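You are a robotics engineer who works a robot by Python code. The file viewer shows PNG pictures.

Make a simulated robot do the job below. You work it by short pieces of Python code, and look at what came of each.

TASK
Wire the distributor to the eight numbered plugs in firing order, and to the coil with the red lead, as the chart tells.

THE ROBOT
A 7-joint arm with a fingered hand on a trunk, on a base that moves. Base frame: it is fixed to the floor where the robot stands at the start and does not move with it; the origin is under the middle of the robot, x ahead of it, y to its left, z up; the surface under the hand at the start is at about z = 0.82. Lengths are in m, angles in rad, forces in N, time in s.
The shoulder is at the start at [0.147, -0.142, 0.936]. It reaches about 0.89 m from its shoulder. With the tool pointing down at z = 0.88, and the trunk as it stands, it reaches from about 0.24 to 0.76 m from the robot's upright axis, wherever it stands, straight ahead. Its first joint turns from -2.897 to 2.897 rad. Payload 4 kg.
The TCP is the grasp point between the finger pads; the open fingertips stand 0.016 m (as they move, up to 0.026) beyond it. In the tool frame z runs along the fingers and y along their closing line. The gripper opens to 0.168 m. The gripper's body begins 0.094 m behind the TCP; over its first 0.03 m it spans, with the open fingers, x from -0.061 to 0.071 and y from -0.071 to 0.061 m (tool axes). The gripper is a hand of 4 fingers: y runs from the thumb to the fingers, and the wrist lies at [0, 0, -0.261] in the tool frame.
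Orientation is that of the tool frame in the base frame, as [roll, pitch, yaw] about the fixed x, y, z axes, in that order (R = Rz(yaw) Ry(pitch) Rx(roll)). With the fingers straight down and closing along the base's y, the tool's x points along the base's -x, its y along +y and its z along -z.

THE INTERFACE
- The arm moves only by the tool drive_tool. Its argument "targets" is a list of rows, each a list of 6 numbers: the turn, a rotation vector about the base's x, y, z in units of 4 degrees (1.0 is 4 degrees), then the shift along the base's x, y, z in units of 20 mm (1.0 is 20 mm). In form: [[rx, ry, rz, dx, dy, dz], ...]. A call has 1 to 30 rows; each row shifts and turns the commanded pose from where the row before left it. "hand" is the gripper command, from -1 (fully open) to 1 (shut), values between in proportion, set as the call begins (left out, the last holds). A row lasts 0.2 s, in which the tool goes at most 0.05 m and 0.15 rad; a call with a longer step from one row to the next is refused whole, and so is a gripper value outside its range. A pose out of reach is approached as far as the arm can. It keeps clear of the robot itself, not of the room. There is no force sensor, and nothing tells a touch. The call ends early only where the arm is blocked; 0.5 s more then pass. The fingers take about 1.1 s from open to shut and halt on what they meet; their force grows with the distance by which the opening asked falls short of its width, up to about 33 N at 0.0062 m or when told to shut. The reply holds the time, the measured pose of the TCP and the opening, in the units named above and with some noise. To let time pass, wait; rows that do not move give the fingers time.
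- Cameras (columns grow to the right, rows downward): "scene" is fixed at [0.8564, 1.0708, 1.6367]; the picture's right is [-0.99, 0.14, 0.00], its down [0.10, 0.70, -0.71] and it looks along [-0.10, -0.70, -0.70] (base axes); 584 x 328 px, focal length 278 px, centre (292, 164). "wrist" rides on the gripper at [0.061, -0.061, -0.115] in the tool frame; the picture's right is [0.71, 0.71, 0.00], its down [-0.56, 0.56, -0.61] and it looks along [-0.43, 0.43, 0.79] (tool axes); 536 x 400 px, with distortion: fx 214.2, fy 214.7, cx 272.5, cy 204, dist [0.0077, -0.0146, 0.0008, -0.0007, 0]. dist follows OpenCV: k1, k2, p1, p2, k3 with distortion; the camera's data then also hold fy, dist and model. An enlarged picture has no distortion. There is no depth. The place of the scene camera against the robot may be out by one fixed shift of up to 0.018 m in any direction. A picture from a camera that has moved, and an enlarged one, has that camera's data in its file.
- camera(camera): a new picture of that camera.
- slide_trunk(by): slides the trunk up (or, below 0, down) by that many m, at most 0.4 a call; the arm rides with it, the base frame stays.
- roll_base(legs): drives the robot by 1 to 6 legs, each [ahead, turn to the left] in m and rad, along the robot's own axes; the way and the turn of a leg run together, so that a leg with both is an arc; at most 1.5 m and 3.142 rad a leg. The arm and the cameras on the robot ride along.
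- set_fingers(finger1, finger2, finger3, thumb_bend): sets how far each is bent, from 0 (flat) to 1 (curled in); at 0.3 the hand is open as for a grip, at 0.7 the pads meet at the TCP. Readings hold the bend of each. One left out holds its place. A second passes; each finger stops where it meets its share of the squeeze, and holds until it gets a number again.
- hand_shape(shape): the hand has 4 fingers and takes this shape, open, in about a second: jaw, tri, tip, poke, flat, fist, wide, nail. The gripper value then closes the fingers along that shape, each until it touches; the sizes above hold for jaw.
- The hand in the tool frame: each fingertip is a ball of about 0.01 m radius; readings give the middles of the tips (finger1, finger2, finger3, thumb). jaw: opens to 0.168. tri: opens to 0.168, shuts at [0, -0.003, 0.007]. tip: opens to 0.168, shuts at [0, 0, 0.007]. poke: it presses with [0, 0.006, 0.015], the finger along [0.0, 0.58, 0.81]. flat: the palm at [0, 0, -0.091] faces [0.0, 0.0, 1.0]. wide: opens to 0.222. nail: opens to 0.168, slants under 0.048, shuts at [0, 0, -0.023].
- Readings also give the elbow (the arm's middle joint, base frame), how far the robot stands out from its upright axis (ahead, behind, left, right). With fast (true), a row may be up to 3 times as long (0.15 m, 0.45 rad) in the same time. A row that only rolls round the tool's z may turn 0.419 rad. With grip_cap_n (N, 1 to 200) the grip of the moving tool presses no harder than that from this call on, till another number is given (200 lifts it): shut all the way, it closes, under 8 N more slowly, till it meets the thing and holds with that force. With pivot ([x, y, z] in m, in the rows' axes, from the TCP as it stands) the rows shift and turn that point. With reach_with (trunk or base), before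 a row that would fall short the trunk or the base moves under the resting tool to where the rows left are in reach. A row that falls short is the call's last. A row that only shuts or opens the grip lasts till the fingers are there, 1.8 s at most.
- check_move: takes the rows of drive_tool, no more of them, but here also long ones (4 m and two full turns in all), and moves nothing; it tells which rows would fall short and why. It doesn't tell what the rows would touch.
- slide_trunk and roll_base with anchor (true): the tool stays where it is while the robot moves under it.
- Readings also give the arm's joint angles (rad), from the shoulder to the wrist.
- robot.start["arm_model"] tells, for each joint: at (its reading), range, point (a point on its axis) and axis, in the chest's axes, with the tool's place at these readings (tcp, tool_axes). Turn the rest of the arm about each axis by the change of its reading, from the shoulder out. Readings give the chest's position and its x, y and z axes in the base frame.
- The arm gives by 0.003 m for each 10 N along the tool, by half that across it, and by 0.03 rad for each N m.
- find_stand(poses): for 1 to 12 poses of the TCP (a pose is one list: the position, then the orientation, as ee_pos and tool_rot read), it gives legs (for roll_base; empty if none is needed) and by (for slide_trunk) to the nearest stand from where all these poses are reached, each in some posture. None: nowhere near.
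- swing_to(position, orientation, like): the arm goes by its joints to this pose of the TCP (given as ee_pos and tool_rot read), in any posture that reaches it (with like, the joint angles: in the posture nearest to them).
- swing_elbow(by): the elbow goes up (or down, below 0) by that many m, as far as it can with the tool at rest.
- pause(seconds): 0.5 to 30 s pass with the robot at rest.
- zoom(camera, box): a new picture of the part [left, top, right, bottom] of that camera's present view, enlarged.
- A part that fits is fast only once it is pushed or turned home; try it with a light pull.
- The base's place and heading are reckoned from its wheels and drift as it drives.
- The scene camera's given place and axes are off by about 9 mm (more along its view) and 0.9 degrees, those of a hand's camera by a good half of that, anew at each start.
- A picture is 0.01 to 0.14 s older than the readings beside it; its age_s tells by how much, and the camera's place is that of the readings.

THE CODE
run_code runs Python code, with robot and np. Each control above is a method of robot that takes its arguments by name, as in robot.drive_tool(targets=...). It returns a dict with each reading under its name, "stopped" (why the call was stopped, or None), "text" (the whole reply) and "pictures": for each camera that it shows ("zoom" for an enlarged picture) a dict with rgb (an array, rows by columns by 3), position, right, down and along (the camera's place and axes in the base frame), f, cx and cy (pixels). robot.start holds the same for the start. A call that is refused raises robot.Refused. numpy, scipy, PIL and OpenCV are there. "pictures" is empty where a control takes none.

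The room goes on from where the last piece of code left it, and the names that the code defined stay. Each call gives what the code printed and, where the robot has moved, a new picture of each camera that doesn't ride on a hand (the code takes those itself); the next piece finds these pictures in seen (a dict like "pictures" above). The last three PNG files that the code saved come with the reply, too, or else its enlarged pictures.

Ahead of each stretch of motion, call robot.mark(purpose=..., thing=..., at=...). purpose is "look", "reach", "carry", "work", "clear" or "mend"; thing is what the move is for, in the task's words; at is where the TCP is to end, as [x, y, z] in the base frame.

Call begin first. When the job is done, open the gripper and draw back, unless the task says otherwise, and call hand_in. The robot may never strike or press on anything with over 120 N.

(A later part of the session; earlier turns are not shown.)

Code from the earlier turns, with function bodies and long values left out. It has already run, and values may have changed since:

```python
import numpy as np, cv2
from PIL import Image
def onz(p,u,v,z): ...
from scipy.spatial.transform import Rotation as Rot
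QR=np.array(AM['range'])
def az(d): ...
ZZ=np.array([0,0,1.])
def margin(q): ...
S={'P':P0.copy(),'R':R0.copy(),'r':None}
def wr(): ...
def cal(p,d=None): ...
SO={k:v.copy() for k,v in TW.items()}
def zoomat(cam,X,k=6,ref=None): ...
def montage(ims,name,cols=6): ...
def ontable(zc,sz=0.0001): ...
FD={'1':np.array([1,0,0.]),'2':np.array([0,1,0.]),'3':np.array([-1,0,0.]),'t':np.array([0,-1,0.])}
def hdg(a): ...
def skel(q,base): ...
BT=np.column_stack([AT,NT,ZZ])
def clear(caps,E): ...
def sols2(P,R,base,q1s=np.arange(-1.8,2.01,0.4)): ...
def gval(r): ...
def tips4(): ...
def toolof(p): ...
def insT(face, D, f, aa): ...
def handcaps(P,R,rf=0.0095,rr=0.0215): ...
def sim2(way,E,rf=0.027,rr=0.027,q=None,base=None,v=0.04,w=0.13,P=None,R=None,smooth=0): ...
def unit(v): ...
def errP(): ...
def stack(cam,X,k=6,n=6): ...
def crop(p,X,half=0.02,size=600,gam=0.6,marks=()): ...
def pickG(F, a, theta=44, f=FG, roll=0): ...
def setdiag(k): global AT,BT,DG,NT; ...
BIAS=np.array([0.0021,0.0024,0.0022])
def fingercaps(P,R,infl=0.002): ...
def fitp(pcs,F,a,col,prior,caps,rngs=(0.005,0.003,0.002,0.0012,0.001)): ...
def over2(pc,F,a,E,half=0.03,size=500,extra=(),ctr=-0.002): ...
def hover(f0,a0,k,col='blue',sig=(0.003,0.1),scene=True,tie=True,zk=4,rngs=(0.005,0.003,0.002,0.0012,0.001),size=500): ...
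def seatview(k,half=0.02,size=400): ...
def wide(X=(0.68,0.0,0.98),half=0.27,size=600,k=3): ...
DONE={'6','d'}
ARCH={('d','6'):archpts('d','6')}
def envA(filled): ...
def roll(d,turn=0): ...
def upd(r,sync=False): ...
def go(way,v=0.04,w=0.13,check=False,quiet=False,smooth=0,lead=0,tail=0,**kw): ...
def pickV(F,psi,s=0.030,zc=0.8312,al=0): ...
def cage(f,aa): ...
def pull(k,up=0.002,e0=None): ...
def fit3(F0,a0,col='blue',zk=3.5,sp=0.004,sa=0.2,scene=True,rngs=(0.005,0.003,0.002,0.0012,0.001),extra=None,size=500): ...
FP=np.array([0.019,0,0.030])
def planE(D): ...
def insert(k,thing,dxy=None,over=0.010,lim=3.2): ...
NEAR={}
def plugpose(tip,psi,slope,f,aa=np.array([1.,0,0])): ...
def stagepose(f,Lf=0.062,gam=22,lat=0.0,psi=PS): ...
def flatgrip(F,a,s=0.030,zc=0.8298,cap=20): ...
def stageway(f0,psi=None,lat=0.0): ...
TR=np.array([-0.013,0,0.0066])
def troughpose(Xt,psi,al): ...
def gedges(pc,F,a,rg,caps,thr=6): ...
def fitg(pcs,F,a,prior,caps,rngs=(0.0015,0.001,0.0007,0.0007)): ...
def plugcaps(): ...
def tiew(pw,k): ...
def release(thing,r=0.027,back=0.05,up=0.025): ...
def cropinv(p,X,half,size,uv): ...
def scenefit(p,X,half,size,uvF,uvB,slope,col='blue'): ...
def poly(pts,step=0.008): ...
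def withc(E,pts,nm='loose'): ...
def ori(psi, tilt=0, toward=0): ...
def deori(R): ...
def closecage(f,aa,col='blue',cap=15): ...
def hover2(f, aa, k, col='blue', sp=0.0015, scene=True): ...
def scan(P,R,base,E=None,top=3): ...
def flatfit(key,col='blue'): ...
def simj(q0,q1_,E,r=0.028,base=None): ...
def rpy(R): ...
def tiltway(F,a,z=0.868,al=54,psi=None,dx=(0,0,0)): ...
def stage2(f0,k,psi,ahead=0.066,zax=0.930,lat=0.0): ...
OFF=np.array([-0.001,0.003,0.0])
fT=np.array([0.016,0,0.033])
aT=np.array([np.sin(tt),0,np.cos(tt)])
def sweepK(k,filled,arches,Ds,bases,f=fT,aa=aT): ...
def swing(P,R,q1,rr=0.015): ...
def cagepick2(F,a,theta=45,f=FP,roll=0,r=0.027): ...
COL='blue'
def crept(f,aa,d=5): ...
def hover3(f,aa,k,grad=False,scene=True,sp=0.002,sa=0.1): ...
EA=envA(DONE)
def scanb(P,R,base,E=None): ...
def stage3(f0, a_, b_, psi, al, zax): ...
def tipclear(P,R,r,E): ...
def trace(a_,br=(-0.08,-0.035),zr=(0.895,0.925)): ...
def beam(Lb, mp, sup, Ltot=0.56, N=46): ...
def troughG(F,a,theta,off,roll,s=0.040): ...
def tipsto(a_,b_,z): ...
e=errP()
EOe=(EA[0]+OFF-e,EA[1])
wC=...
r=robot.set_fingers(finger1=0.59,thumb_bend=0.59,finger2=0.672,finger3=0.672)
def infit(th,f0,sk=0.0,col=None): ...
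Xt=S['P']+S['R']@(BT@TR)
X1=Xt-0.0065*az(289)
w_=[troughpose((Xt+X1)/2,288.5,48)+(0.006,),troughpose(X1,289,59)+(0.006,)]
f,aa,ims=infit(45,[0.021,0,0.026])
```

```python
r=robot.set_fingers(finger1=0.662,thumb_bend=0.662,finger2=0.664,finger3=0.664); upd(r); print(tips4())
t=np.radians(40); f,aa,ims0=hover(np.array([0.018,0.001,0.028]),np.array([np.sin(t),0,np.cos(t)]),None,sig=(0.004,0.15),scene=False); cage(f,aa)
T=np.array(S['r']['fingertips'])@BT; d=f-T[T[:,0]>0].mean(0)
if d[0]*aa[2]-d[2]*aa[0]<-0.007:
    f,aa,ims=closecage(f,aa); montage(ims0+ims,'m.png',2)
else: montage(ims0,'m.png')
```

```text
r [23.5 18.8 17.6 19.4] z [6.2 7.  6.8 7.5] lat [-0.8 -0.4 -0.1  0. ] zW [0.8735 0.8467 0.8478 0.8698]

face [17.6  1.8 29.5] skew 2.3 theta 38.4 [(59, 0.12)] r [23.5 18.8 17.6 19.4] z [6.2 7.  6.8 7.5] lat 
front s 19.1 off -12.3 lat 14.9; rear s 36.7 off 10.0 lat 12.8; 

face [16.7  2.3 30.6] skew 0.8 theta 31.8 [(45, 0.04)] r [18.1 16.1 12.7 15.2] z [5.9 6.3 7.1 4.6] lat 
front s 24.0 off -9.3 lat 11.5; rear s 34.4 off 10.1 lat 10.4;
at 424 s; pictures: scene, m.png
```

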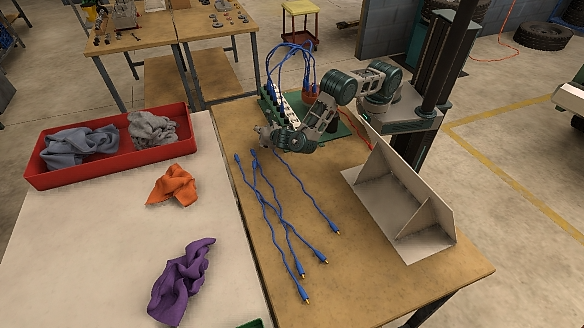

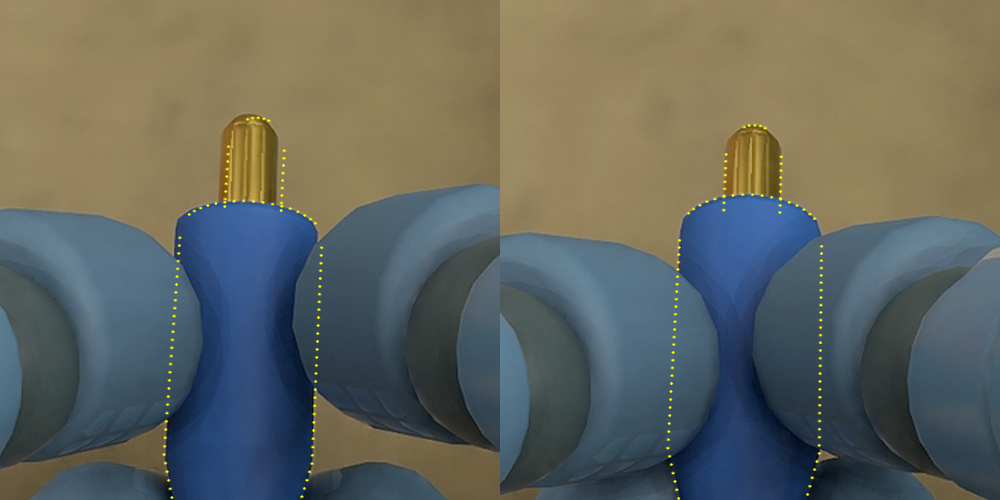

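```python
fc,ac=crept(f,aa,3); EO=(EA[0]+OFF,EA[1])
sweepK('b',DONE,ARCH,(335,345,355,5),(0.03,0.07),f=fc,aa=ac)
way=[(S['P']+[-0.002,0.005,0.05],ori(287,50,288),0.025),(np.array([0.815,0.12,1.0]),ori(272,28,290),0.04),(np.array([0.77,0.15,1.06]),ori(240,12,320),0.04),(np.array([0.735,0.13,1.08]),ori(205,16,345),0.04)]
qa=sim2(way,EO,rf=0.015,rr=0.015,smooth=1)
b2=(0.065,0,0,1.105); Pi,Ri=insT(SO['b']+OFF+[0,0,0.0235],350,fc,ac); Pp_=Pi+[-0.012,0.006,0.028]
for q1 in (-0.9,-1.2,-1.4):
    qb=sols2(Pp_,Ri,b2,[q1])[0]; print(np.round(qb,2),margin(qb)); o=simj(qa,qb,EO,r=0.015,base=b2)
print(o[::4])
```

```text
== b ['3', '5', '6', '7', 'c', 'd', 'e', 'f']
335 shut 0.1 Pc open -6.3 Pc arch 6 archc | 0.03: q1 -1.4 m 0.45 sk 0.36 arm 147 | 0.07: q1 1.3 m 0.41 sk 0.36 arm 148 
345 shut 1.1 Pc open -3.9 Pc arch 8 archc | 0.03: q1 -1.1 m 0.48 sk 0.36 arm 149 | 0.07: q1 -1.1 m 0.35 sk 0.33 arm 149 
355 shut 2.9 Pc open -0.5 Pc arch 11 archc | 0.03: q1 -1.1 m 0.52 sk 0.36 arm 152 | 0.07: q1 -1.1 m 0.40 sk 0.33 arm 151 
5 shut 5.3 Pc open 3.7 Pc arch 13 archc | 0.03: q1 -1.1 m 0.45 sk 0.36 arm 153 | 0.07: q1 1.6 m 0.43 sk 0.39 arm 159 
rows 15 unreached 0 margin 0.11 skel 0.114 arm (0.066, 'upper', 'chart') hand (0.0141, 'lobe', 'plate', array([0.837, 0.092, 0.877])) q [-1.27  1.27  0.1   1.71  0.15  1.06 -1.36]
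[-0.9   1.74 -0.22  2.26 -0.38  0.65 -1.18] 0.30363411738421986
arm (0.169, 'j6', 'archc') hand (0.004, 'prox3', 'archc')
[-1.2   1.98 -0.03  2.08 -0.35  0.64 -1.14] 0.37868471423828365
arm (0.167, 'j6', 'archc') hand (0.004, 'prox3', 'archc')
[-1.4   2.12  0.08  1.95 -0.32  0.65 -1.1 ] 0.23425864186695167
arm (0.168, 'j6', 'archc') hand (0.005, 'prox3', 'archc')
[[ 0.5919  0.128   1.0785]
 [ 0.5905  0.093   1.0706]
 [ 0.5854  0.0595  1.0632]
 [ 0.5771  0.0278  1.0566]
 [ 0.5658 -0.0019  1.051 ]
 [ 0.5522 -0.0296  1.0466]
 [ 0.5366 -0.0554  1.0438]]
at 424 s; pictures: none, as the robot has not moved
```

```python
sweepK('b',DONE,ARCH,(10,15,22),(0.05,),f=fc,aa=ac)
way=[(S['P']+[-0.002,0.005,0.05],ori(287,50,288),0.025),(np.array([0.81,0.12,1.0]),ori(272,28,290),0.04),(np.array([0.755,0.15,1.06]),ori(240,12,320),0.04),(np.array([0.705,0.13,1.085]),ori(208,16,350),0.04)]
qa=sim2(way,EO,rf=0.015,rr=0.015,smooth=1)
b2=(0.05,0,0,1.105); Pi,Ri=insT(SO['b']+OFF+[0,0,0.0235],10,fc,ac); Pp_=Pi+[-0.015,0.004,0.028]
P1=way[-1][0]-[0.158,0,0]
w2=[(np.array([0.53,0.02,1.075]),ori(194,26,5),0.035),(Pp_,Ri,0.03),(Pi,Ri,0.013)]
q=sim2(w2,EO,rf=0.015,rr=0.015,q=qa,base=b2,P=P1,R=way[-1][1],smooth=1); sim2([(Pi-[0,0,0.03],Ri)],EO,rf=0.015,rr=0.015,q=q,base=b2,P=Pi,R=Ri)
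print(skel(qa,b2))
```

```text
== b ['3', '5', '6', '7', 'c', 'd', 'e', 'f']
10 shut 6.7 Pc open 5.8 Pc arch 15 archc | 0.05: q1 1.6 m 0.51 sk 0.39 arm 160 
15 shut 7.2 Pc open 6.7 Pc arch 15 archc | 0.05: q1 -0.8 m 0.41 sk 0.33 arm 152 
22 shut 4.9 Pc open 3.4 Pc arch 13 archc | 0.05: q1 -0.8 m 0.47 sk 0.33 arm 152 
rows 15 unreached 0 margin 0.11 skel 0.114 arm (0.066, 'upper', 'chart') hand (0.0141, 'lobe', 'plate', array([0.837, 0.092, 0.877])) q [-1.28  1.32 -0.01  1.83  0.08  1.05 -1.38]
rows 6 unreached 0 margin 0.47 skel 0.222 arm (0.165, 'j6', 'archc') hand (0.0101, 'tip2', 'Pc', array([ 0.549, -0.062,  1.016])) q [-0.91  1.83  0.06  2.09 -0.57  0.66 -1.48]
rows 1 unreached 0 margin 0.43 skel 0.331 arm (0.149, 'j6', 'archc') hand (0.0052, 'tip2', 'Pc', array([ 0.549, -0.062,  0.986])) q [-0.92  1.84  0.12  2.14 -0.53  0.57 -1.54]
[0.359 0.335 0.307 0.209]
at 424 s; pictures: none, as the robot has not moved
```

```python
Pi,Ri=insT(SO['b']+OFF+[0,0,0.0235],12,fc,ac); Pp_=Pi+[-0.010,0.003,0.02]
robot.mark(purpose='carry',thing='blue lead plug to distributor tower b',at=list(map(float,Pi)))
go(way,smooth=1,w=0.13,quiet=True); roll(-0.158)
go([(np.array([0.53,0.02,1.075]),ori(195,26,7),0.035),(Pp_,Ri,0.025)],smooth=1)
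f,aa,ims=hover(fc,ac,'b'); cage(f,aa)
montage(ims+[wide((0.62,0.15,0.93),half=0.28,k=2.5,size=500)],'m.png',3)
```

```text
t 429.7 pos [0.5475 0.1263 1.0841] err mm [ 0.1 -3.  -0.9] deg [-0.05  0.26  0.29] q [-1.29  1.34 -0.    1.81  0.08  1.06 -1.39] base [ 0.0506 -0.0005  0.0028  1.1043] bend [0.66, 0.68, 0.69, 0.66]
t 432.4 pos [ 0.5385 -0.0614  1.0352] err mm [-0.8 -2.4 -0.6] deg [-0.07  0.3   0.31] q [-0.88  1.86  0.    2.09 -0.65  0.74 -1.48] base [ 0.0506 -0.0006  0.0028  1.1043] bend [0.67, 0.68, 0.69, 0.66]
wrist hole off [-0.1  1.4] sc 87; scene hole off [0.1 0.2] sc 30; 
face [13.8 -1.9 35.3] skew -6.4 theta 25.4 [(33, 0.07), (61, 0.14)] r [16.7 14.6 12.  15.2] z [4.3 5.7 6.2 4.6] lat 
tip-hole [-7.8 -2.1 25.7] lean [ 4.6 -6.2]
front s 29.0 off -10.9 lat 11.2; rear s 36.6 off 8.5 lat 9.2;
at 434 s; pictures: scene, m.png
```

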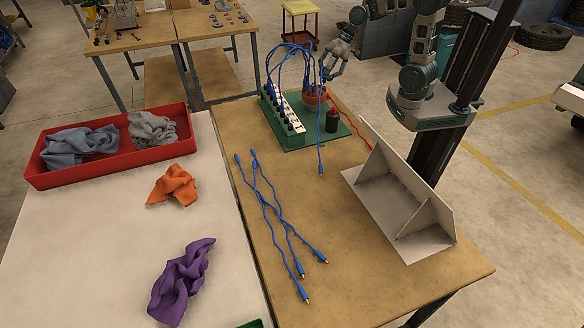

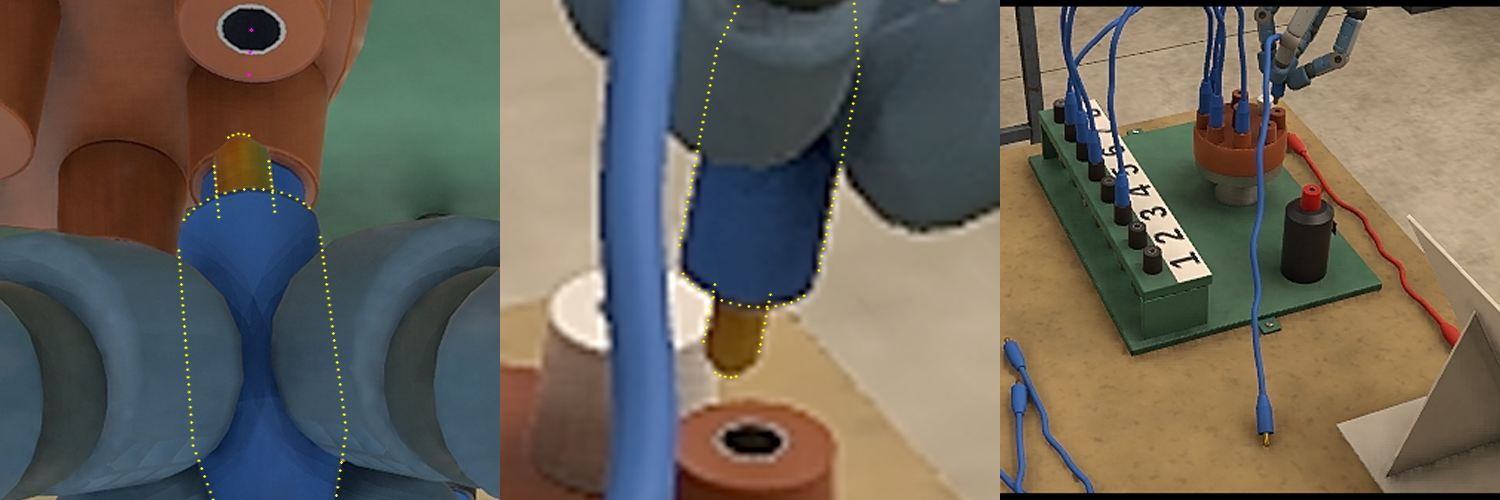

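```python
def tohover(k,h=0.008):
    F,a=S['F'],S['a']; tip=F+0.0155*a; ax=np.cross(a,-ZZ); dR=Rot.from_rotvec(ax/np.linalg.norm(ax)*np.arcsin(np.linalg.norm(ax))).as_matrix()
    R1=dR@S['R']; Pa=S['P']+(dR-np.eye(3))@(S['Pp']-tip)+(SO[k]-tip); Pw=S['Pp']+(Pa-S['P'])
    rs=[np.hypot(*t[:2]) for t in S['r']['fingertips']]
    print('seated pose',deori(R1),clear(handcaps(Pw-[0,0,0.0155],R1,np.mean(rs),np.mean(rs)),EA),clear(handcaps(Pw-[0,0,0.0155],R1,0.024,0.024),EA))
    return Pa+[0,0,h],R1
Ph,Rh=tohover('b'); go([(Ph,Rh,0.01)],w=0.08,quiet=True)
f,aa,ims=hover(f,aa,'b'); cage(f,aa); montage(ims,'m.png',2)
```

```text
seated pose (np.float64(191.8), np.float64(26.4), np.float64(26.3)) (0.008250708546524897, 'tip2', 'Pc') (0.007735496960437169, 'tip2', 'Pc')
wrist hole off [-1.8  1.8] sc 75; scene hole off [-0.   0.1] sc 47; 
face [12.9 -3.  34.9] skew -6.9 theta 25.9 [(35, 0.05), (65, 0.16)] r [16.7 14.6 12.  15.2] z [4.3 5.7 6.2 4.6] lat 
tip-hole [-0.1  0.   7.3] lean [-0.4 -0.5]
front s 28.3 off -11.8 lat 11.2; rear s 36.0 off 7.5 lat 9.2;
at 439 s; pictures: scene, m.png
```

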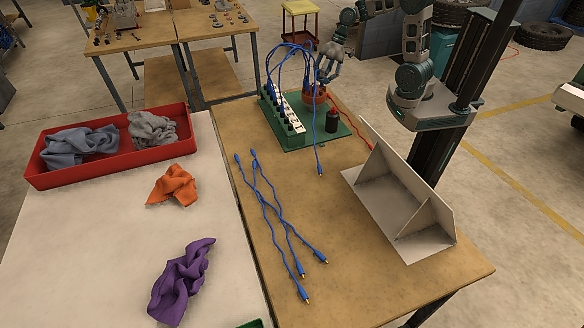

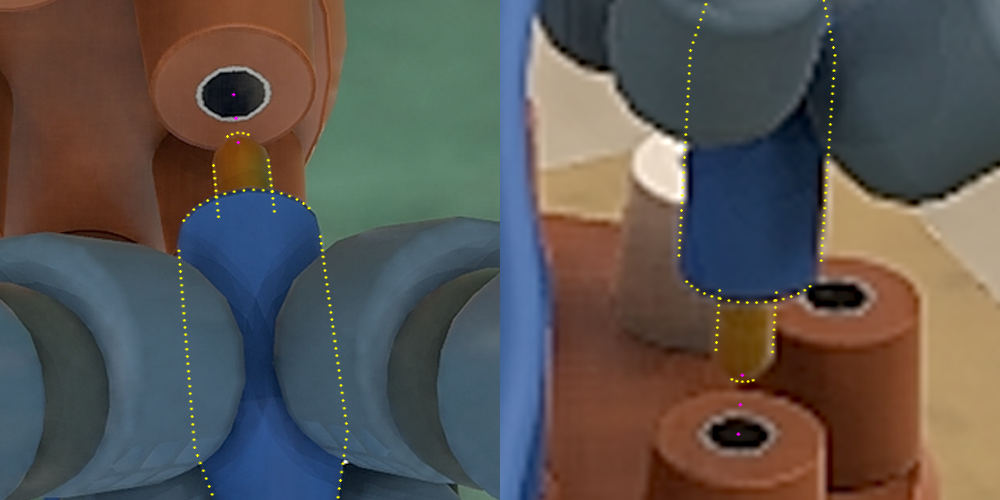

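```python
BIAS[:]=errP(); OFF=np.array([-0.0015,0.002,0])
insert('b','blue lead plug into distributor tower b')
```

```text
entered, extra give mm 0.2 r [16.7 14.6 12.  15.2] z [4.3 5.7 6.2 4.6] lat 
pressed, give mm 9.9 xy [-1.5 -1.6] r [16.7 14.6 12.  14.5] z [4.3 5.7 6.2 5.1] lat
at 441 s; pictures: scene, m.png
```

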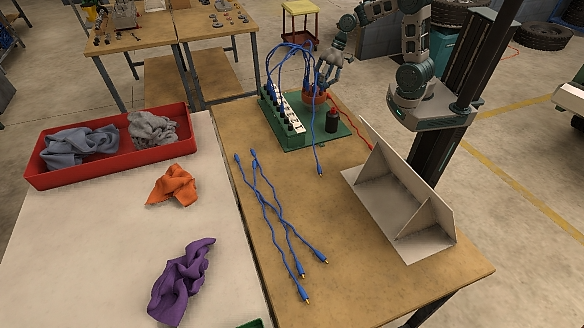

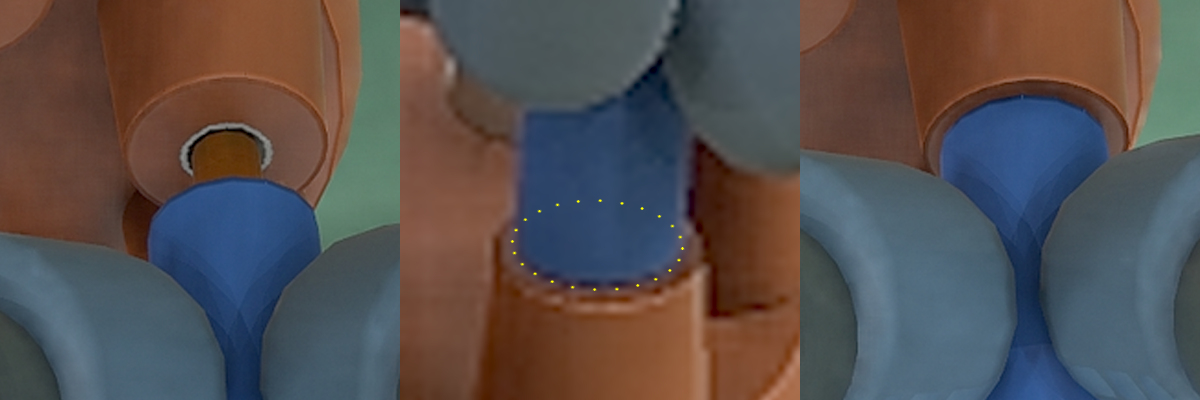

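```python
pull('b'); i1=seatview('b')
DONE.add('b'); EA=envA(DONE); EO=(EA[0]+OFF,EA[1])
release('blue lead plug in distributor tower b',r=0.026,back=0.045)
X=np.array([0.625,0.32,0.83]); p=stack('scene',X,n=3)
montage([cv2.resize(i1,(500,500)),crop(p,X,half=0.06,size=800,gam=0.8)],'m.png',2)
```

```text
pull, err z mm -3.2 r [16.7 14.6 12.  15.4] z [4.3 5.7 6.2 4.6] lat 
t 445.3 pos [ 0.5085 -0.0847  1.0366] err mm [-2.4 -1.2 -0.8] deg [-0.06 -0.02  0.17] q [-0.72  1.89  0.04  2.04 -0.84  0.92 -1.45] base [ 0.0527 -0.0016  0.0028  1.1047] bend [0.62, 0.62, 0.62, 0.62]
at 446 s; pictures: scene, m.png
```

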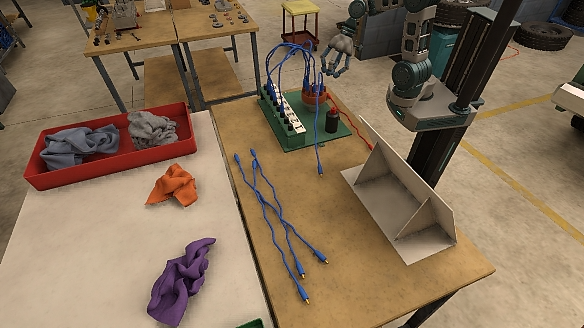

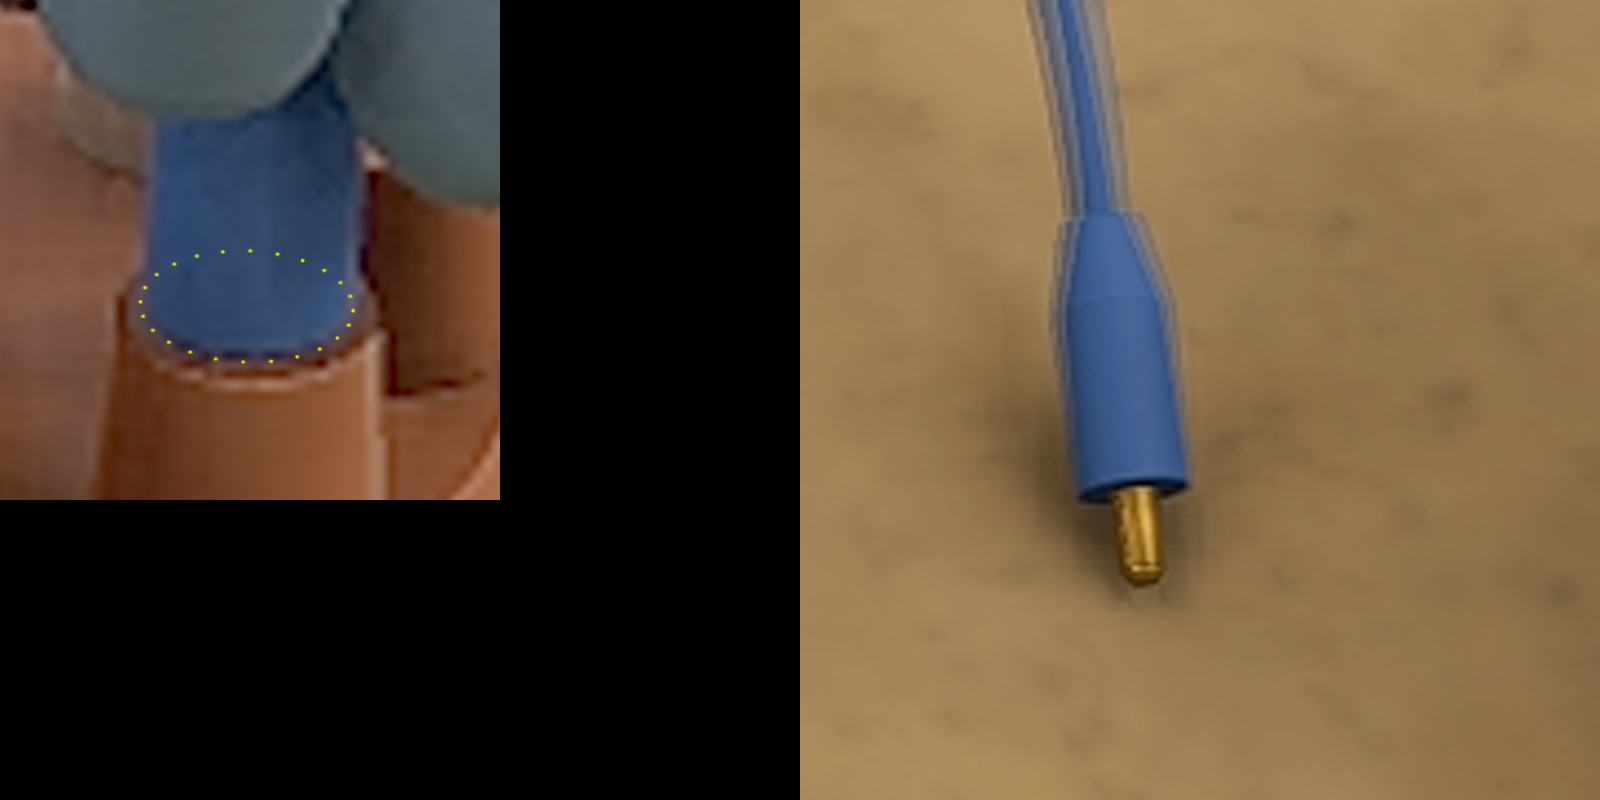

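```python
Xr=np.array([0.475,-0.23,0.83]); p=stack('scene',Xr,n=3,k=4); pW=wr()
montage([crop(p,Xr,half=0.16,size=800,gam=0.8),cv2.resize(pW['rgb'],None,fx=1.4,fy=1.4)],'m.png',2)
```

```text
at 446 s; pictures: m.png
```

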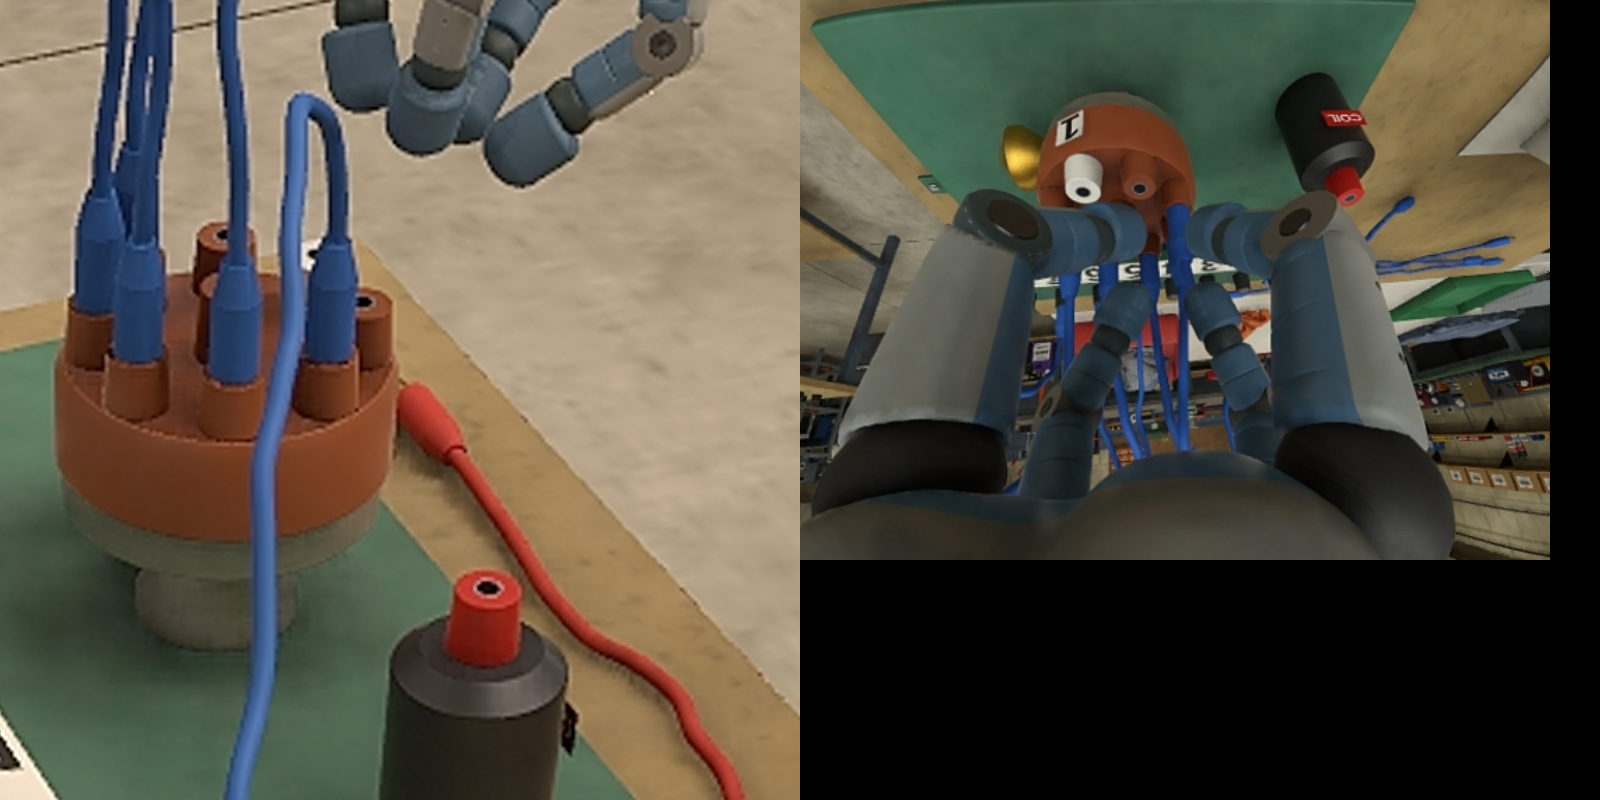

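```python
pc=cal(p); W_=lambda u,v,z=0.8194: onz(pc,*cropinv(p,Xr,0.16,800,(u,v)),z)
print('corner',W_(357,240),'front edge',W_(580,475),W_(798,712),'-y edge',W_(0,313),W_(60,301))
print('board edge',W_(385,498,0.8305),W_(450,575,0.8305),W_(615,798,0.8305),'board -y',W_(0,352,0.8305))
F0=W_(413,398,0.8277); B0=W_(455,456,0.8277); print(F0,B0)
NEAR['R']=(F0,unit(F0-B0)); im=flatfit('R','red')
cabR=np.array([W_(u,v,0.8227) for u,v in ((480,485),(520,550),(570,622),(620,650),(680,697),(705,755),(735,798))]); print(cabR)
X2=np.array([0.40,0.18,0.83]); p2=stack('scene',X2,n=2,k=4)
montage([cv2.resize(im,(600,600)),crop(p2,X2,half=0.16,size=600,gam=0.8)],'m.png',2)
```

```text
corner [ 0.4572 -0.3751  0.8194] front edge [ 0.4137 -0.1804  0.8194] [ 0.3789 -0.0142  0.8194] -y edge [ 0.6181 -0.343   0.8194] [ 0.5916 -0.3481  0.8194]
board edge [ 0.498  -0.1613  0.8305] [ 0.4864 -0.106   0.8305] [0.4641 0.038  0.8305] board -y [ 0.6264 -0.2938  0.8305]
[ 0.4684 -0.2342  0.8277] [ 0.4626 -0.1898  0.8277]
R [ 0.4697 -0.2308  0.8277] heading 279.6 [(115, 0.51)]
[[ 0.4558 -0.1755  0.8227]
 [ 0.4523 -0.1289  0.8227]
 [ 0.4465 -0.0792  0.8227]
 [ 0.4333 -0.0585  0.8227]
 [ 0.4201 -0.0262  0.8227]
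 [ 0.4216  0.0093  0.8227]
 [ 0.4187  0.0355  0.8227]]
at 446 s; pictures: m.png
```

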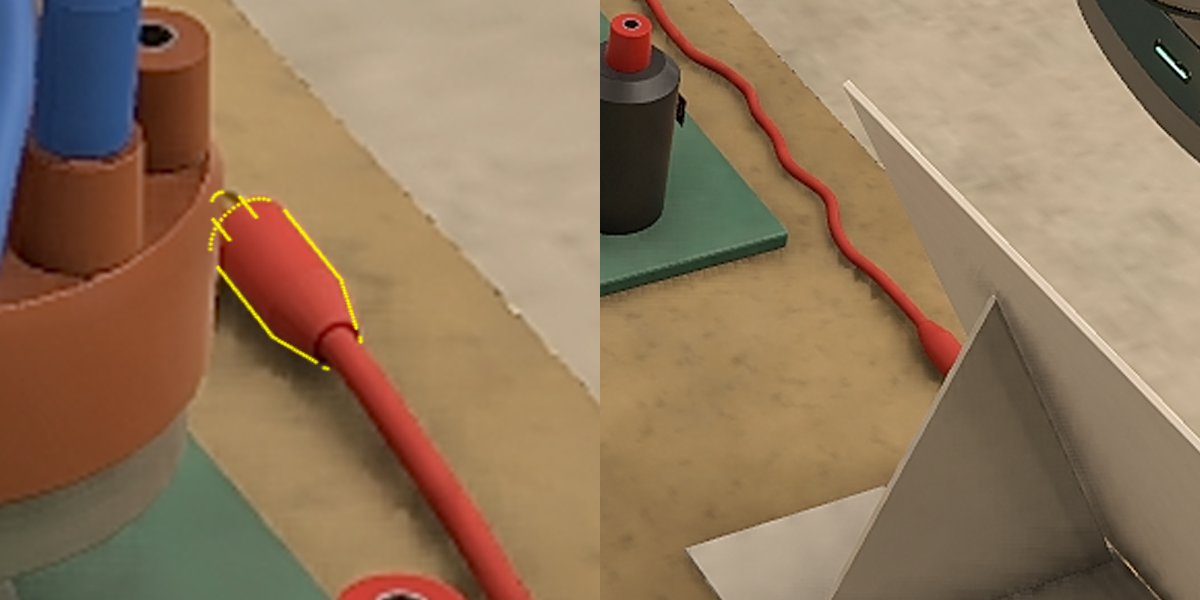

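```python
setdiag(1); COL='red'; print(deori(S['R']))
ue=unit([0.6181-0.4572,-0.343+0.3751,0]); ne=np.array([ue[1],-ue[0],0]); CORN=np.array([0.4572,-0.3751,0.8194])
tabp=np.array([CORN+ue*a_-ne*b_ for a_ in np.arange(0,0.14,0.004) for b_ in (0,0.005,0.012,0.02,0.03,0.045,0.06)])
brd=poly([(0.446,0.12,0.8305),(0.527,-0.314,0.8305),(0.63,-0.293,0.8305)],0.004)
cabB=poly([SO['b']+[0,0,0.043],(0.556,-0.055,1.04),(0.565,-0.02,1.065),(0.575,0.04,1.04),(0.59,0.12,0.97),(0.605,0.22,0.885),(0.62,0.28,0.85)])
ER=withc(withc(withc(EO,tabp+OFF,'table'),brd+OFF,'board'),cabB+OFF,'loose')
FR,aR=NEAR['R']; Pk,Rk=pickV(FR+OFF,hdg(aR),s=0.03,zc=0.8288)
way=[(np.array([0.475,-0.135,1.035]),ori(282,14,20),0.03),(np.array([0.46,-0.19,0.96]),ori(280,0),0.035),(Pk+[0,0,0.04],Rk,0.03)]
q=sim2(way+[(Pk,Rk)],ER,rf=0.029,rr=0.029,smooth=1); go(way,check=True,smooth=1)
Xe=CORN+ue*0.042; g=np.radians(18); ah=az(281)*np.cos(g)-ZZ*np.sin(g); Ce=Xe+az(281)*0.067+[0,0,-0.0135]; Fhang=Ce+0.043*ah; print(Xe,Fhang)
f0=np.array([0.031,0,0.0102]); Ph,Rh=pickG(Fhang+OFF,ah,90,f=f0); Pc,Rc=pickG(Fhang+OFF,ah,45,f=FP)
wD=[(Pk+[0,0,0.012],Rk,0.01),(np.array([0.485,-0.31,0.855]),Rk,0.04),(Ph+[-0.003,0.015,0.03],Rh,0.035),(Ph,Rh,0.015)]
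q=sim2(wD,ER,rf=0.018,rr=0.018,q=q,P=Pk,R=Rk,smooth=1); q=sim2([(Pc,Rc)],ER,rf=0.028,rr=0.028,q=q,P=Ph,R=Rh); print(deori(Rh),deori(Rc))
sweepK('C',DONE,ARCH,(14,24,34,44,57),(0.05,),f=fT,aa=aT)
```

```text
(np.float64(281.8), np.float64(27.0), np.float64(26.8))
rows 7 unreached 0 margin 0.47 skel 0.326 arm (0.091, 'j6', 'archf') hand (0.004, 'tip2', 'board', array([ 0.463, -0.199,  0.835])) q [-0.73  1.67  0.6   1.88 -0.    0.66 -1.89]
9 every row is in reach
fingertips at the last pose, as now bent (base frame): [[0.441, -0.186, 0.868], [0.477, -0.181, 0.867], [0.484, -0.216, 0.868], [0.447, -0.222, 0.868]]
[ 0.4984 -0.3669  0.8194] [ 0.519  -0.4728  0.7926]
rows 6 unreached 0 margin 0.63 skel 0.326 arm (0.094, 'j6', 'archf') hand (0.0114, 'tipt', 'table', array([ 0.495, -0.359,  0.849])) q [ 0.43  0.68  1.24  0.81 -0.45  1.38 -1.65]
rows 7 unreached 0 margin 0.64 skel 0.328 arm (0.138, 'j5', 'Pf') hand (0.0105, 'prox1', 'table', array([ 0.512, -0.441,  0.811])) q [-0.62  1.65  1.05  1.23  0.17  0.41 -2.1 ]
(np.float64(281.0), np.float64(18.0), np.float64(101.0)) (np.float64(281.0), np.float64(27.0), np.float64(281.0))
== C ['3', '5', '6', '7', 'b', 'c', 'd', 'e', 'f']
14 shut 4.1 Pf open -1.8 Pf arch 4 archf | 0.05: q1 -0.8 m 0.53 sk 0.33 arm 153 
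24 shut 2.0 Pf open -1.9 Pf arch -0 archf | 0.05: q1 -0.8 m 0.50 sk 0.33 arm 146 
34 shut 2.8 Pf open 1.9 Pf arch -1 archf | 0.05: q1 -0.8 m 0.48 sk 0.33 arm 139 
44 shut 1.9 Pb open -1.5 Pb arch -0 archf | 0.05: q1 -0.5 m 0.51 sk 0.33 arm 129 
57 shut 4.4 Pe open -1.6 Pe arch -0 archf | 0.05: q1 -0.2 m 0.47 sk 0.36 arm 116
at 446 s; pictures: scene
```

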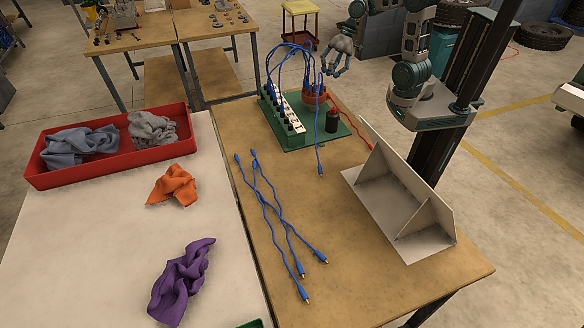

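```python
robot.mark(purpose='reach',thing='red lead plug',at=list(map(float,Pk)))
go(way,smooth=1,hand=gval(0.028))
FRw,aRw,ims=fit3(FR+OFF,aR,col='red',extra=ontable(0.8277,0.0005),scene=False,sp=0.006)
montage(ims+[cv2.resize(wr()['rgb'],None,fx=1.25,fy=1.25)],'m.png',2)
```

```text
t 448.2 pos [ 0.4623 -0.2003  0.8737] err mm [-0.9 -1.  -1.6] deg [0.2  0.35 0.26] q [-0.76  1.7   0.53  1.82  0.    0.79 -1.9 ] base [ 0.0528 -0.0015  0.0028  1.1046] bend [0.61, 0.62, 0.62, 0.61]
F [ 0.4666 -0.2282  0.8272] heading 277.4 slope -0.0 cone z 0.8272 [(41, 0.15)]
at 448 s; pictures: scene, m.png
```

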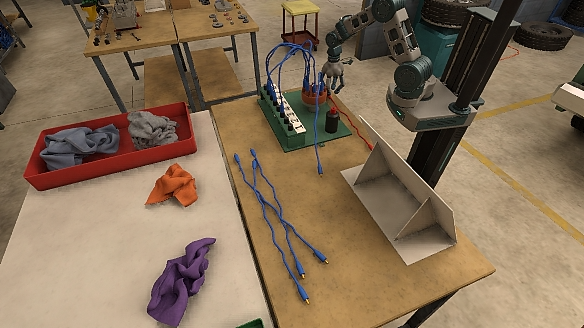

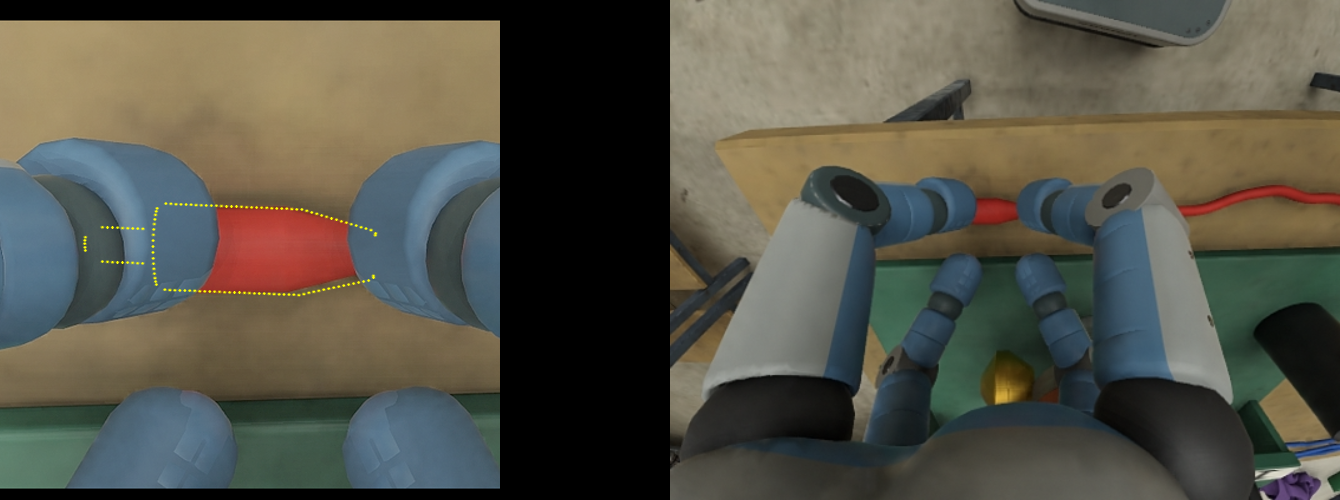

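```python
setdiag(2)
def q7s(P,R,base,q1s):
    o=[]
    for q in sols2(P,R,base,q1s):
        m=np.min(np.minimum(q-QR[:,0],QR[:,1]-q)[:6]); o.append('%.1f: m%.2f q7 %.2f'%(q[0],m,q[6]))
    return ' | '.join(o)
for hd in (281,270,262,255):
    Xe=CORN+ue*0.045; g=np.radians(18); ah=az(hd)*np.cos(g)-ZZ*np.sin(g); Fh_=Xe+az(hd)*0.07+[0,0,-0.0135]+0.043*ah
    Pc,Rc=pickG(Fh_+OFF,ah,45,f=FP); print(hd,clear(handcaps(Pc,Rc,0.028,0.028),ER),q7s(Pc,Rc,S['base'],[0.6,1.0,1.4,1.8,2.2]))
    Ph,Rh=pickG(Fh_+OFF,ah,90,f=f0); print('   flat',q7s(Ph,Rh,S['base'],[0.6,1.0,1.4,1.8,2.2]))
Pk2,Rk2=pickV(FRw,hdg(aRw),s=0.03,zc=0.8288); print('pick',q7s(Pk2,Rk2,S['base'],[0.6,1.0,1.4,1.8,2.2]))
for D in (30,34,40):
    Pj,Rj=insT(SO['C'],D,fT,aT); print(D,clear(handcaps(Pj,Rj,0.015,0.015),EA),q7s(Pj,Rj,S['base'],[-0.8,0,0.8,1.4,1.8]))
```

```text
281 (0.013301217856113691, 'prox2', 'table') 0.6: m0.50 q7 2.97
   flat 0.6: m0.42 q7 -2.64 | 1.0: m0.26 q7 -2.37
270 (0.005508047126835461, 'prox2', 'table') 1.0: m0.57 q7 -2.96 | 1.4: m0.79 q7 -2.90 | 1.8: m0.84 q7 -2.97
   flat 0.6: m0.17 q7 -2.28 | 1.0: m0.87 q7 -2.97 | 1.4: m0.79 q7 -2.68
262 (0.0005176544407405406, 'prox2', 'table') 0.6: m0.54 q7 -2.99 | 1.0: m0.59 q7 -2.84 | 1.4: m0.82 q7 -2.79 | 1.8: m0.83 q7 -2.87
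   flat 1.0: m0.95 q7 -2.89 | 1.4: m0.91 q7 -2.67
255 (-0.0022841788845180816, 'prox2', 'table') 0.6: m0.56 q7 -2.88 | 1.0: m0.62 q7 -2.73 | 1.4: m0.84 q7 -2.69 | 1.8: m0.83 q7 -2.79
   flat 0.6: m0.93 q7 -2.94 | 1.0: m1.02 q7 -2.83 | 1.4: m0.99 q7 -2.63
pick 0.6: m0.04 q7 -2.94 | 1.0: m0.16 q7 -2.70 | 1.4: m0.41 q7 -2.59 | 1.8: m0.65 q7 -2.58 | 2.2: m0.30 q7 -2.62
30 (-0.0011233243199570853, 'prox3', 'archf') -0.8: m0.48 q7 -1.70 | 0.0: m0.19 q7 -1.78 | 0.8: m0.12 q7 -1.39 | 1.4: m0.44 q7 -1.19 | 1.8: m0.66 q7 -1.15
34 (-0.0007981500367765827, 'prox3', 'archf') -0.8: m0.47 q7 -1.72 | 0.0: m0.23 q7 -1.83 | 0.8: m0.15 q7 -1.46 | 1.4: m0.47 q7 -1.26 | 1.8: m0.69 q7 -1.21
40 (3.945721071126236e-05, 'prox3', 'archf') -0.8: m0.47 q7 -1.73 | 0.0: m0.30 q7 -1.89 | 0.8: m0.20 q7 -1.56 | 1.4: m0.52 q7 -1.35 | 1.8: m0.74 q7 -1.28
at 448 s; pictures: none, as the robot has not moved
```

```python
import time
print(FD,FP,fT,aT,QR)
print(NEAR)
p=robot.camera(camera='scene')['pictures']['scene']
Image.fromarray(cv2.resize(p['rgb'],None,fx=2.5,fy=2.5,interpolation=cv2.INTER_CUBIC)).save('a.png')
Image.fromarray(wide(X=(0.6,0.0,0.9),half=0.45,size=1100,k=2)).save('b.png')
Image.fromarray(cv2.resize(wr()['rgb'],None,fx=2,fy=2,interpolation=cv2.INTER_CUBIC)).save('c.png')
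```

```text
{'1': array([1., 0., 0.]), '2': array([0., 1., 0.]), '3': array([-1.,  0.,  0.]), 't': array([ 0., -1.,  0.])} [0.019 0.    0.03 ] [0.016 0.    0.033] [0.5446 0.     0.8387] [[-2.8623  2.8623]
 [-2.3562  2.3562]
 [-1.4661  2.0595]
 [ 0.0349  2.5656]
 [-1.4661  1.4661]
 [-2.0071  2.0071]
 [-3.002   3.002 ]]
{'C': (array([0.7296, 0.2189, 0.8277]), array([ 0.1972, -0.9804, -0.0002])), 'D': (array([0.7996, 0.2233, 0.8277]), array([ 0.1932, -0.9812, -0.0005])), 'E': (array([0.9   , 0.1501, 0.8277]), array([ 0.2547, -0.967 , -0.0003])), 'F': (array([0.8943, 0.2223, 0.8277]), array([-0.0461, -0.9989, -0.0002])), 'G': (array([0.9695, 0.1718, 0.8277]), array([ 0.2414, -0.9704, -0.0002])), 'H': (array([ 0.913 , -0.0751,  0.8277]), array([ 0.2347, -0.9721,  0.    ])), 'R': (array([ 0.4697, -0.2308,  0.8277]), array([ 0.1674, -0.9859, -0.    ]))}
at 448 s; pictures: a.png, b.png, c.png
```

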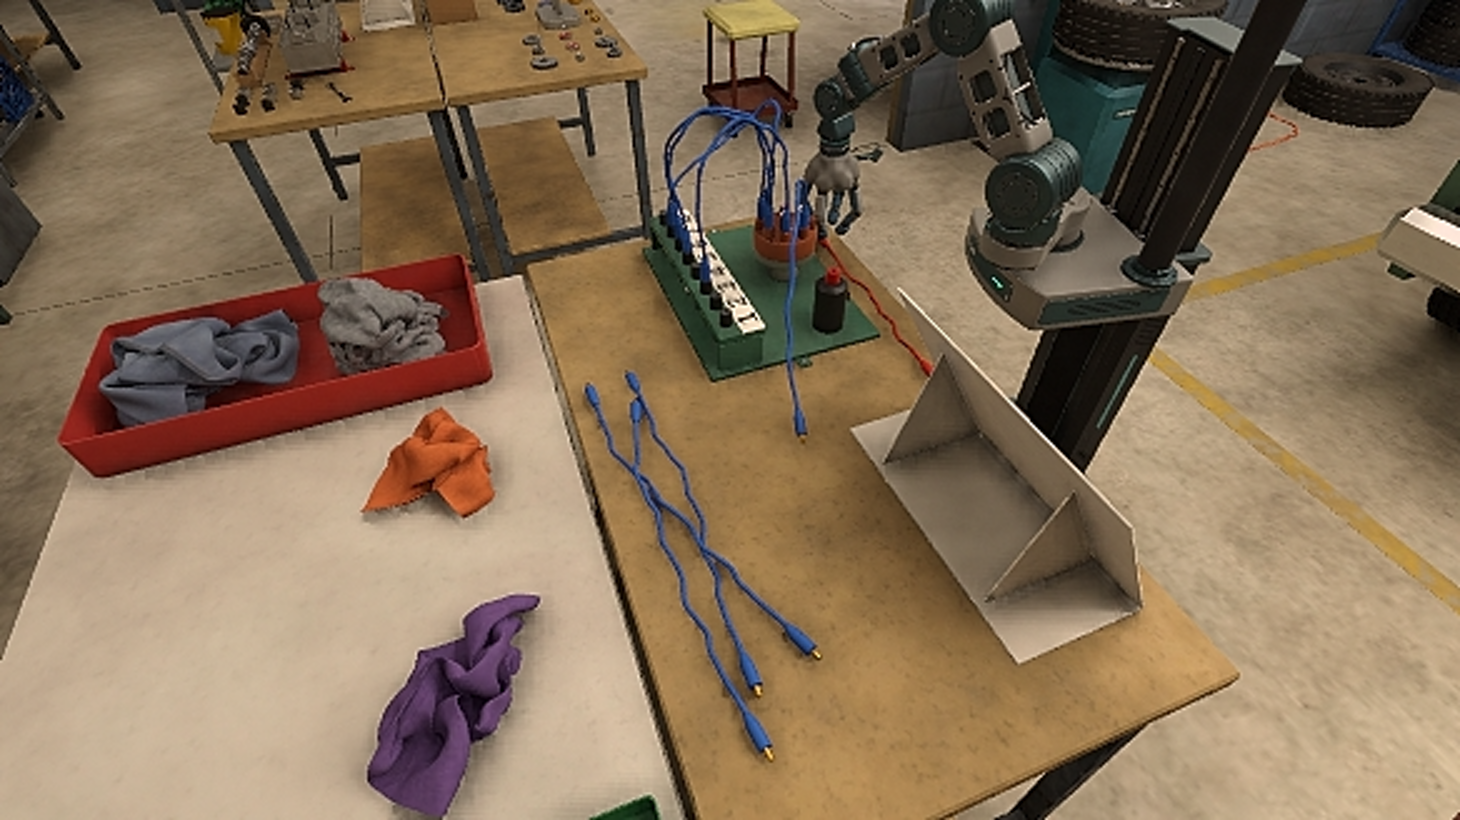

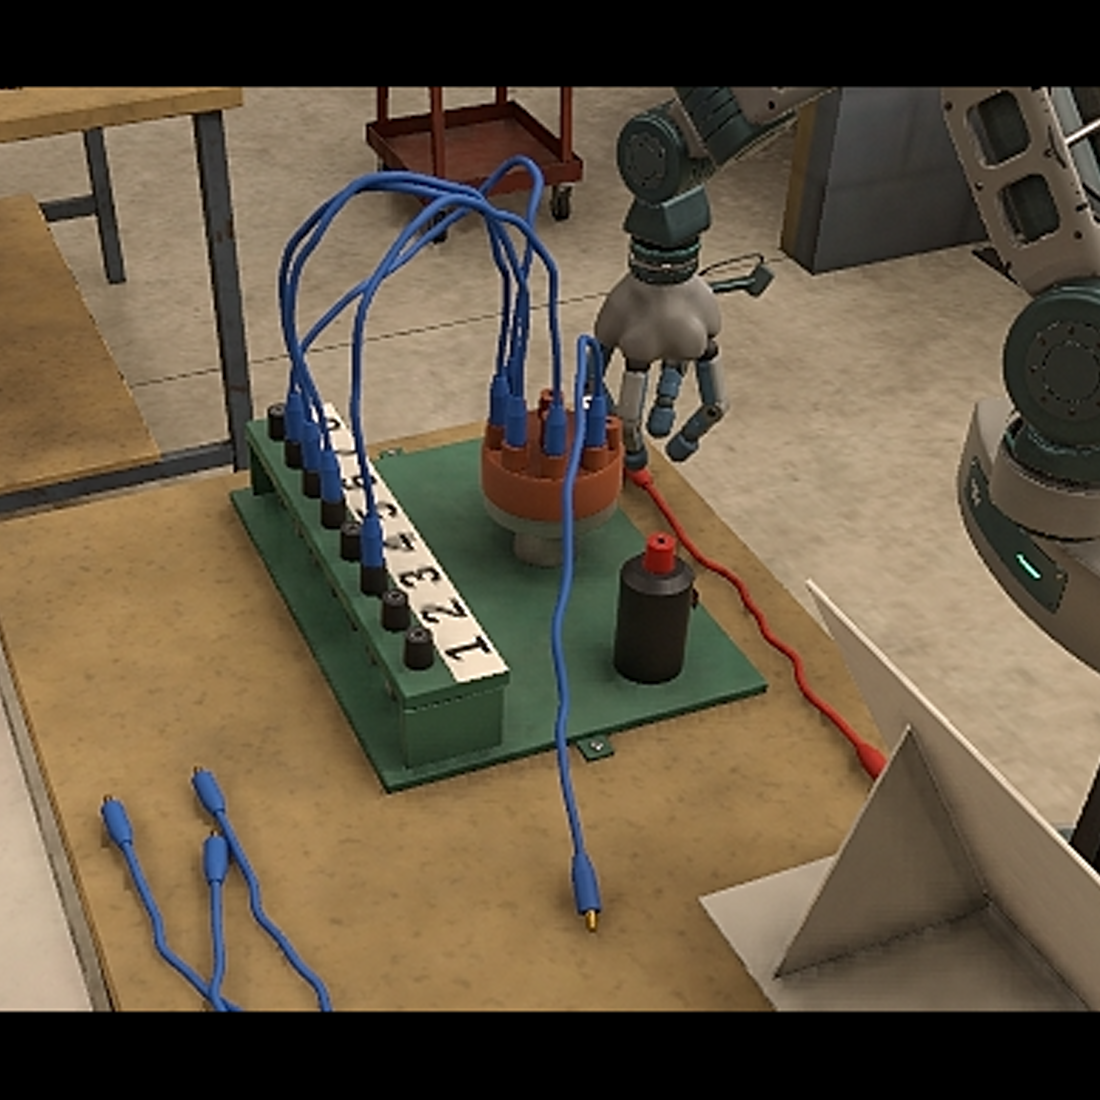

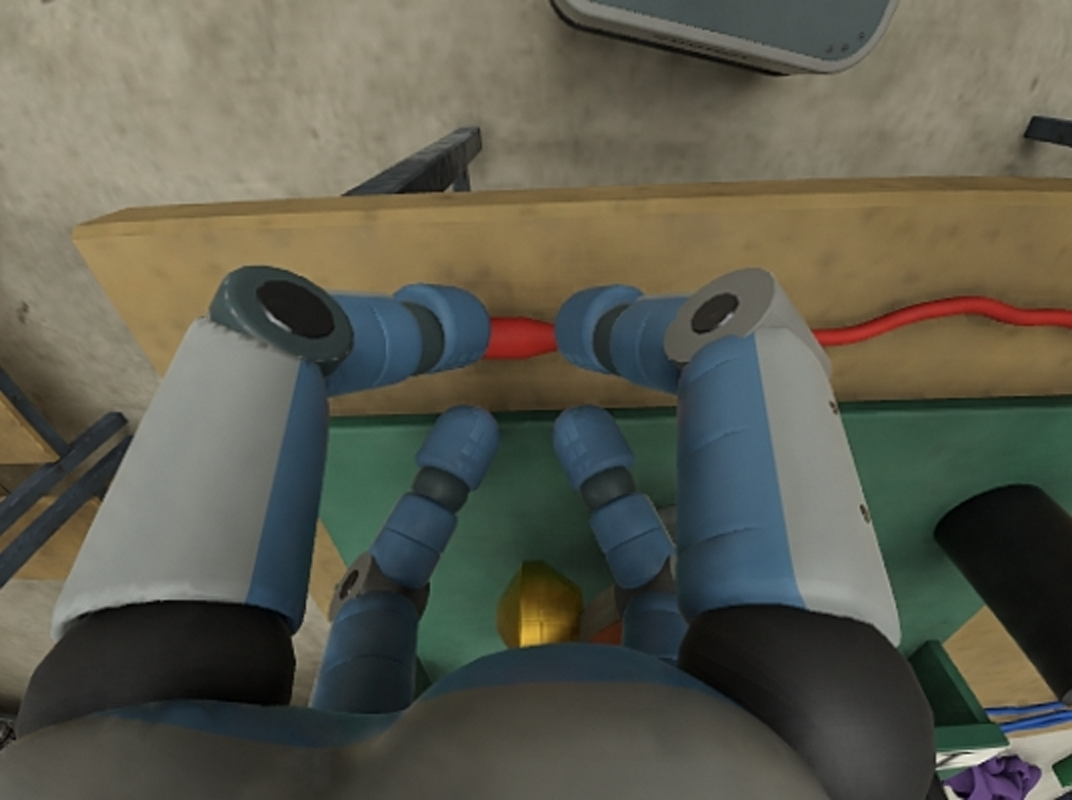

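```python
for w in wD: print(np.round(w[0],4),deori(w[1]),w[2:] )
print(CORN,ue,FRw, OFF,BIAS,errP())
setdiag(1); print(deori(S['R']),deori(S['Rm']),tips4())
for w in wD: print(deori(w[1]))
print(BT)
F,a,ims=fit3(FRw,az(279),col='red',scene=False,extra=lambda F,a:np.r_[(F[2]-0.8277)/0.001,a[2]/0.01]); montage(ims,'m.png',2)
```

```text
[ 0.4632 -0.1993  0.8473] (np.float64(189.6), np.float64(0.0), np.float64(0.0)) (0.01,)
[ 0.485 -0.31   0.855] (np.float64(189.6), np.float64(0.0), np.float64(0.0)) (0.04,)
[ 0.5095 -0.4299  0.8419] (np.float64(191.0), np.float64(18.0), np.float64(101.0)) (0.035,)
[ 0.5125 -0.4449  0.8119] (np.float64(191.0), np.float64(18.0), np.float64(101.0)) (0.015,)
[ 0.4572 -0.3751  0.8194] [0.9807 0.1956 0.    ] [ 0.4666 -0.2282  0.8272] [-0.0015  0.002   0.    ] [-0.0008 -0.0024 -0.0019] [-0.0009 -0.001  -0.0016]
(np.float64(279.6), np.float64(0.0), np.float64(0.0)) (np.float64(279.9), np.float64(0.4), np.float64(149.7)) r [27.5 26.3 27.1 28.3] z [5.6 6.7 7.3 5.9] lat [ 0.2  0.  -0.1 -0.1] zW [0.8683 0.867  0.8662 0.8678]
(np.float64(279.6), np.float64(0.0), np.float64(0.0))
(np.float64(279.6), np.float64(0.0), np.float64(0.0))
(np.float64(281.0), np.float64(18.0), np.float64(101.0))
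(np.float64(281.0), np.float64(18.0), np.float64(101.0))
[[-0.7071  0.7071  0.    ]
 [-0.7071 -0.7071  0.    ]
 [ 0.      0.      1.    ]]
F [ 0.468  -0.228   0.8256] heading 279.2 slope -0.3 cone z 0.8254 [(50, 0.11)]
at 448 s; pictures: m.png
```

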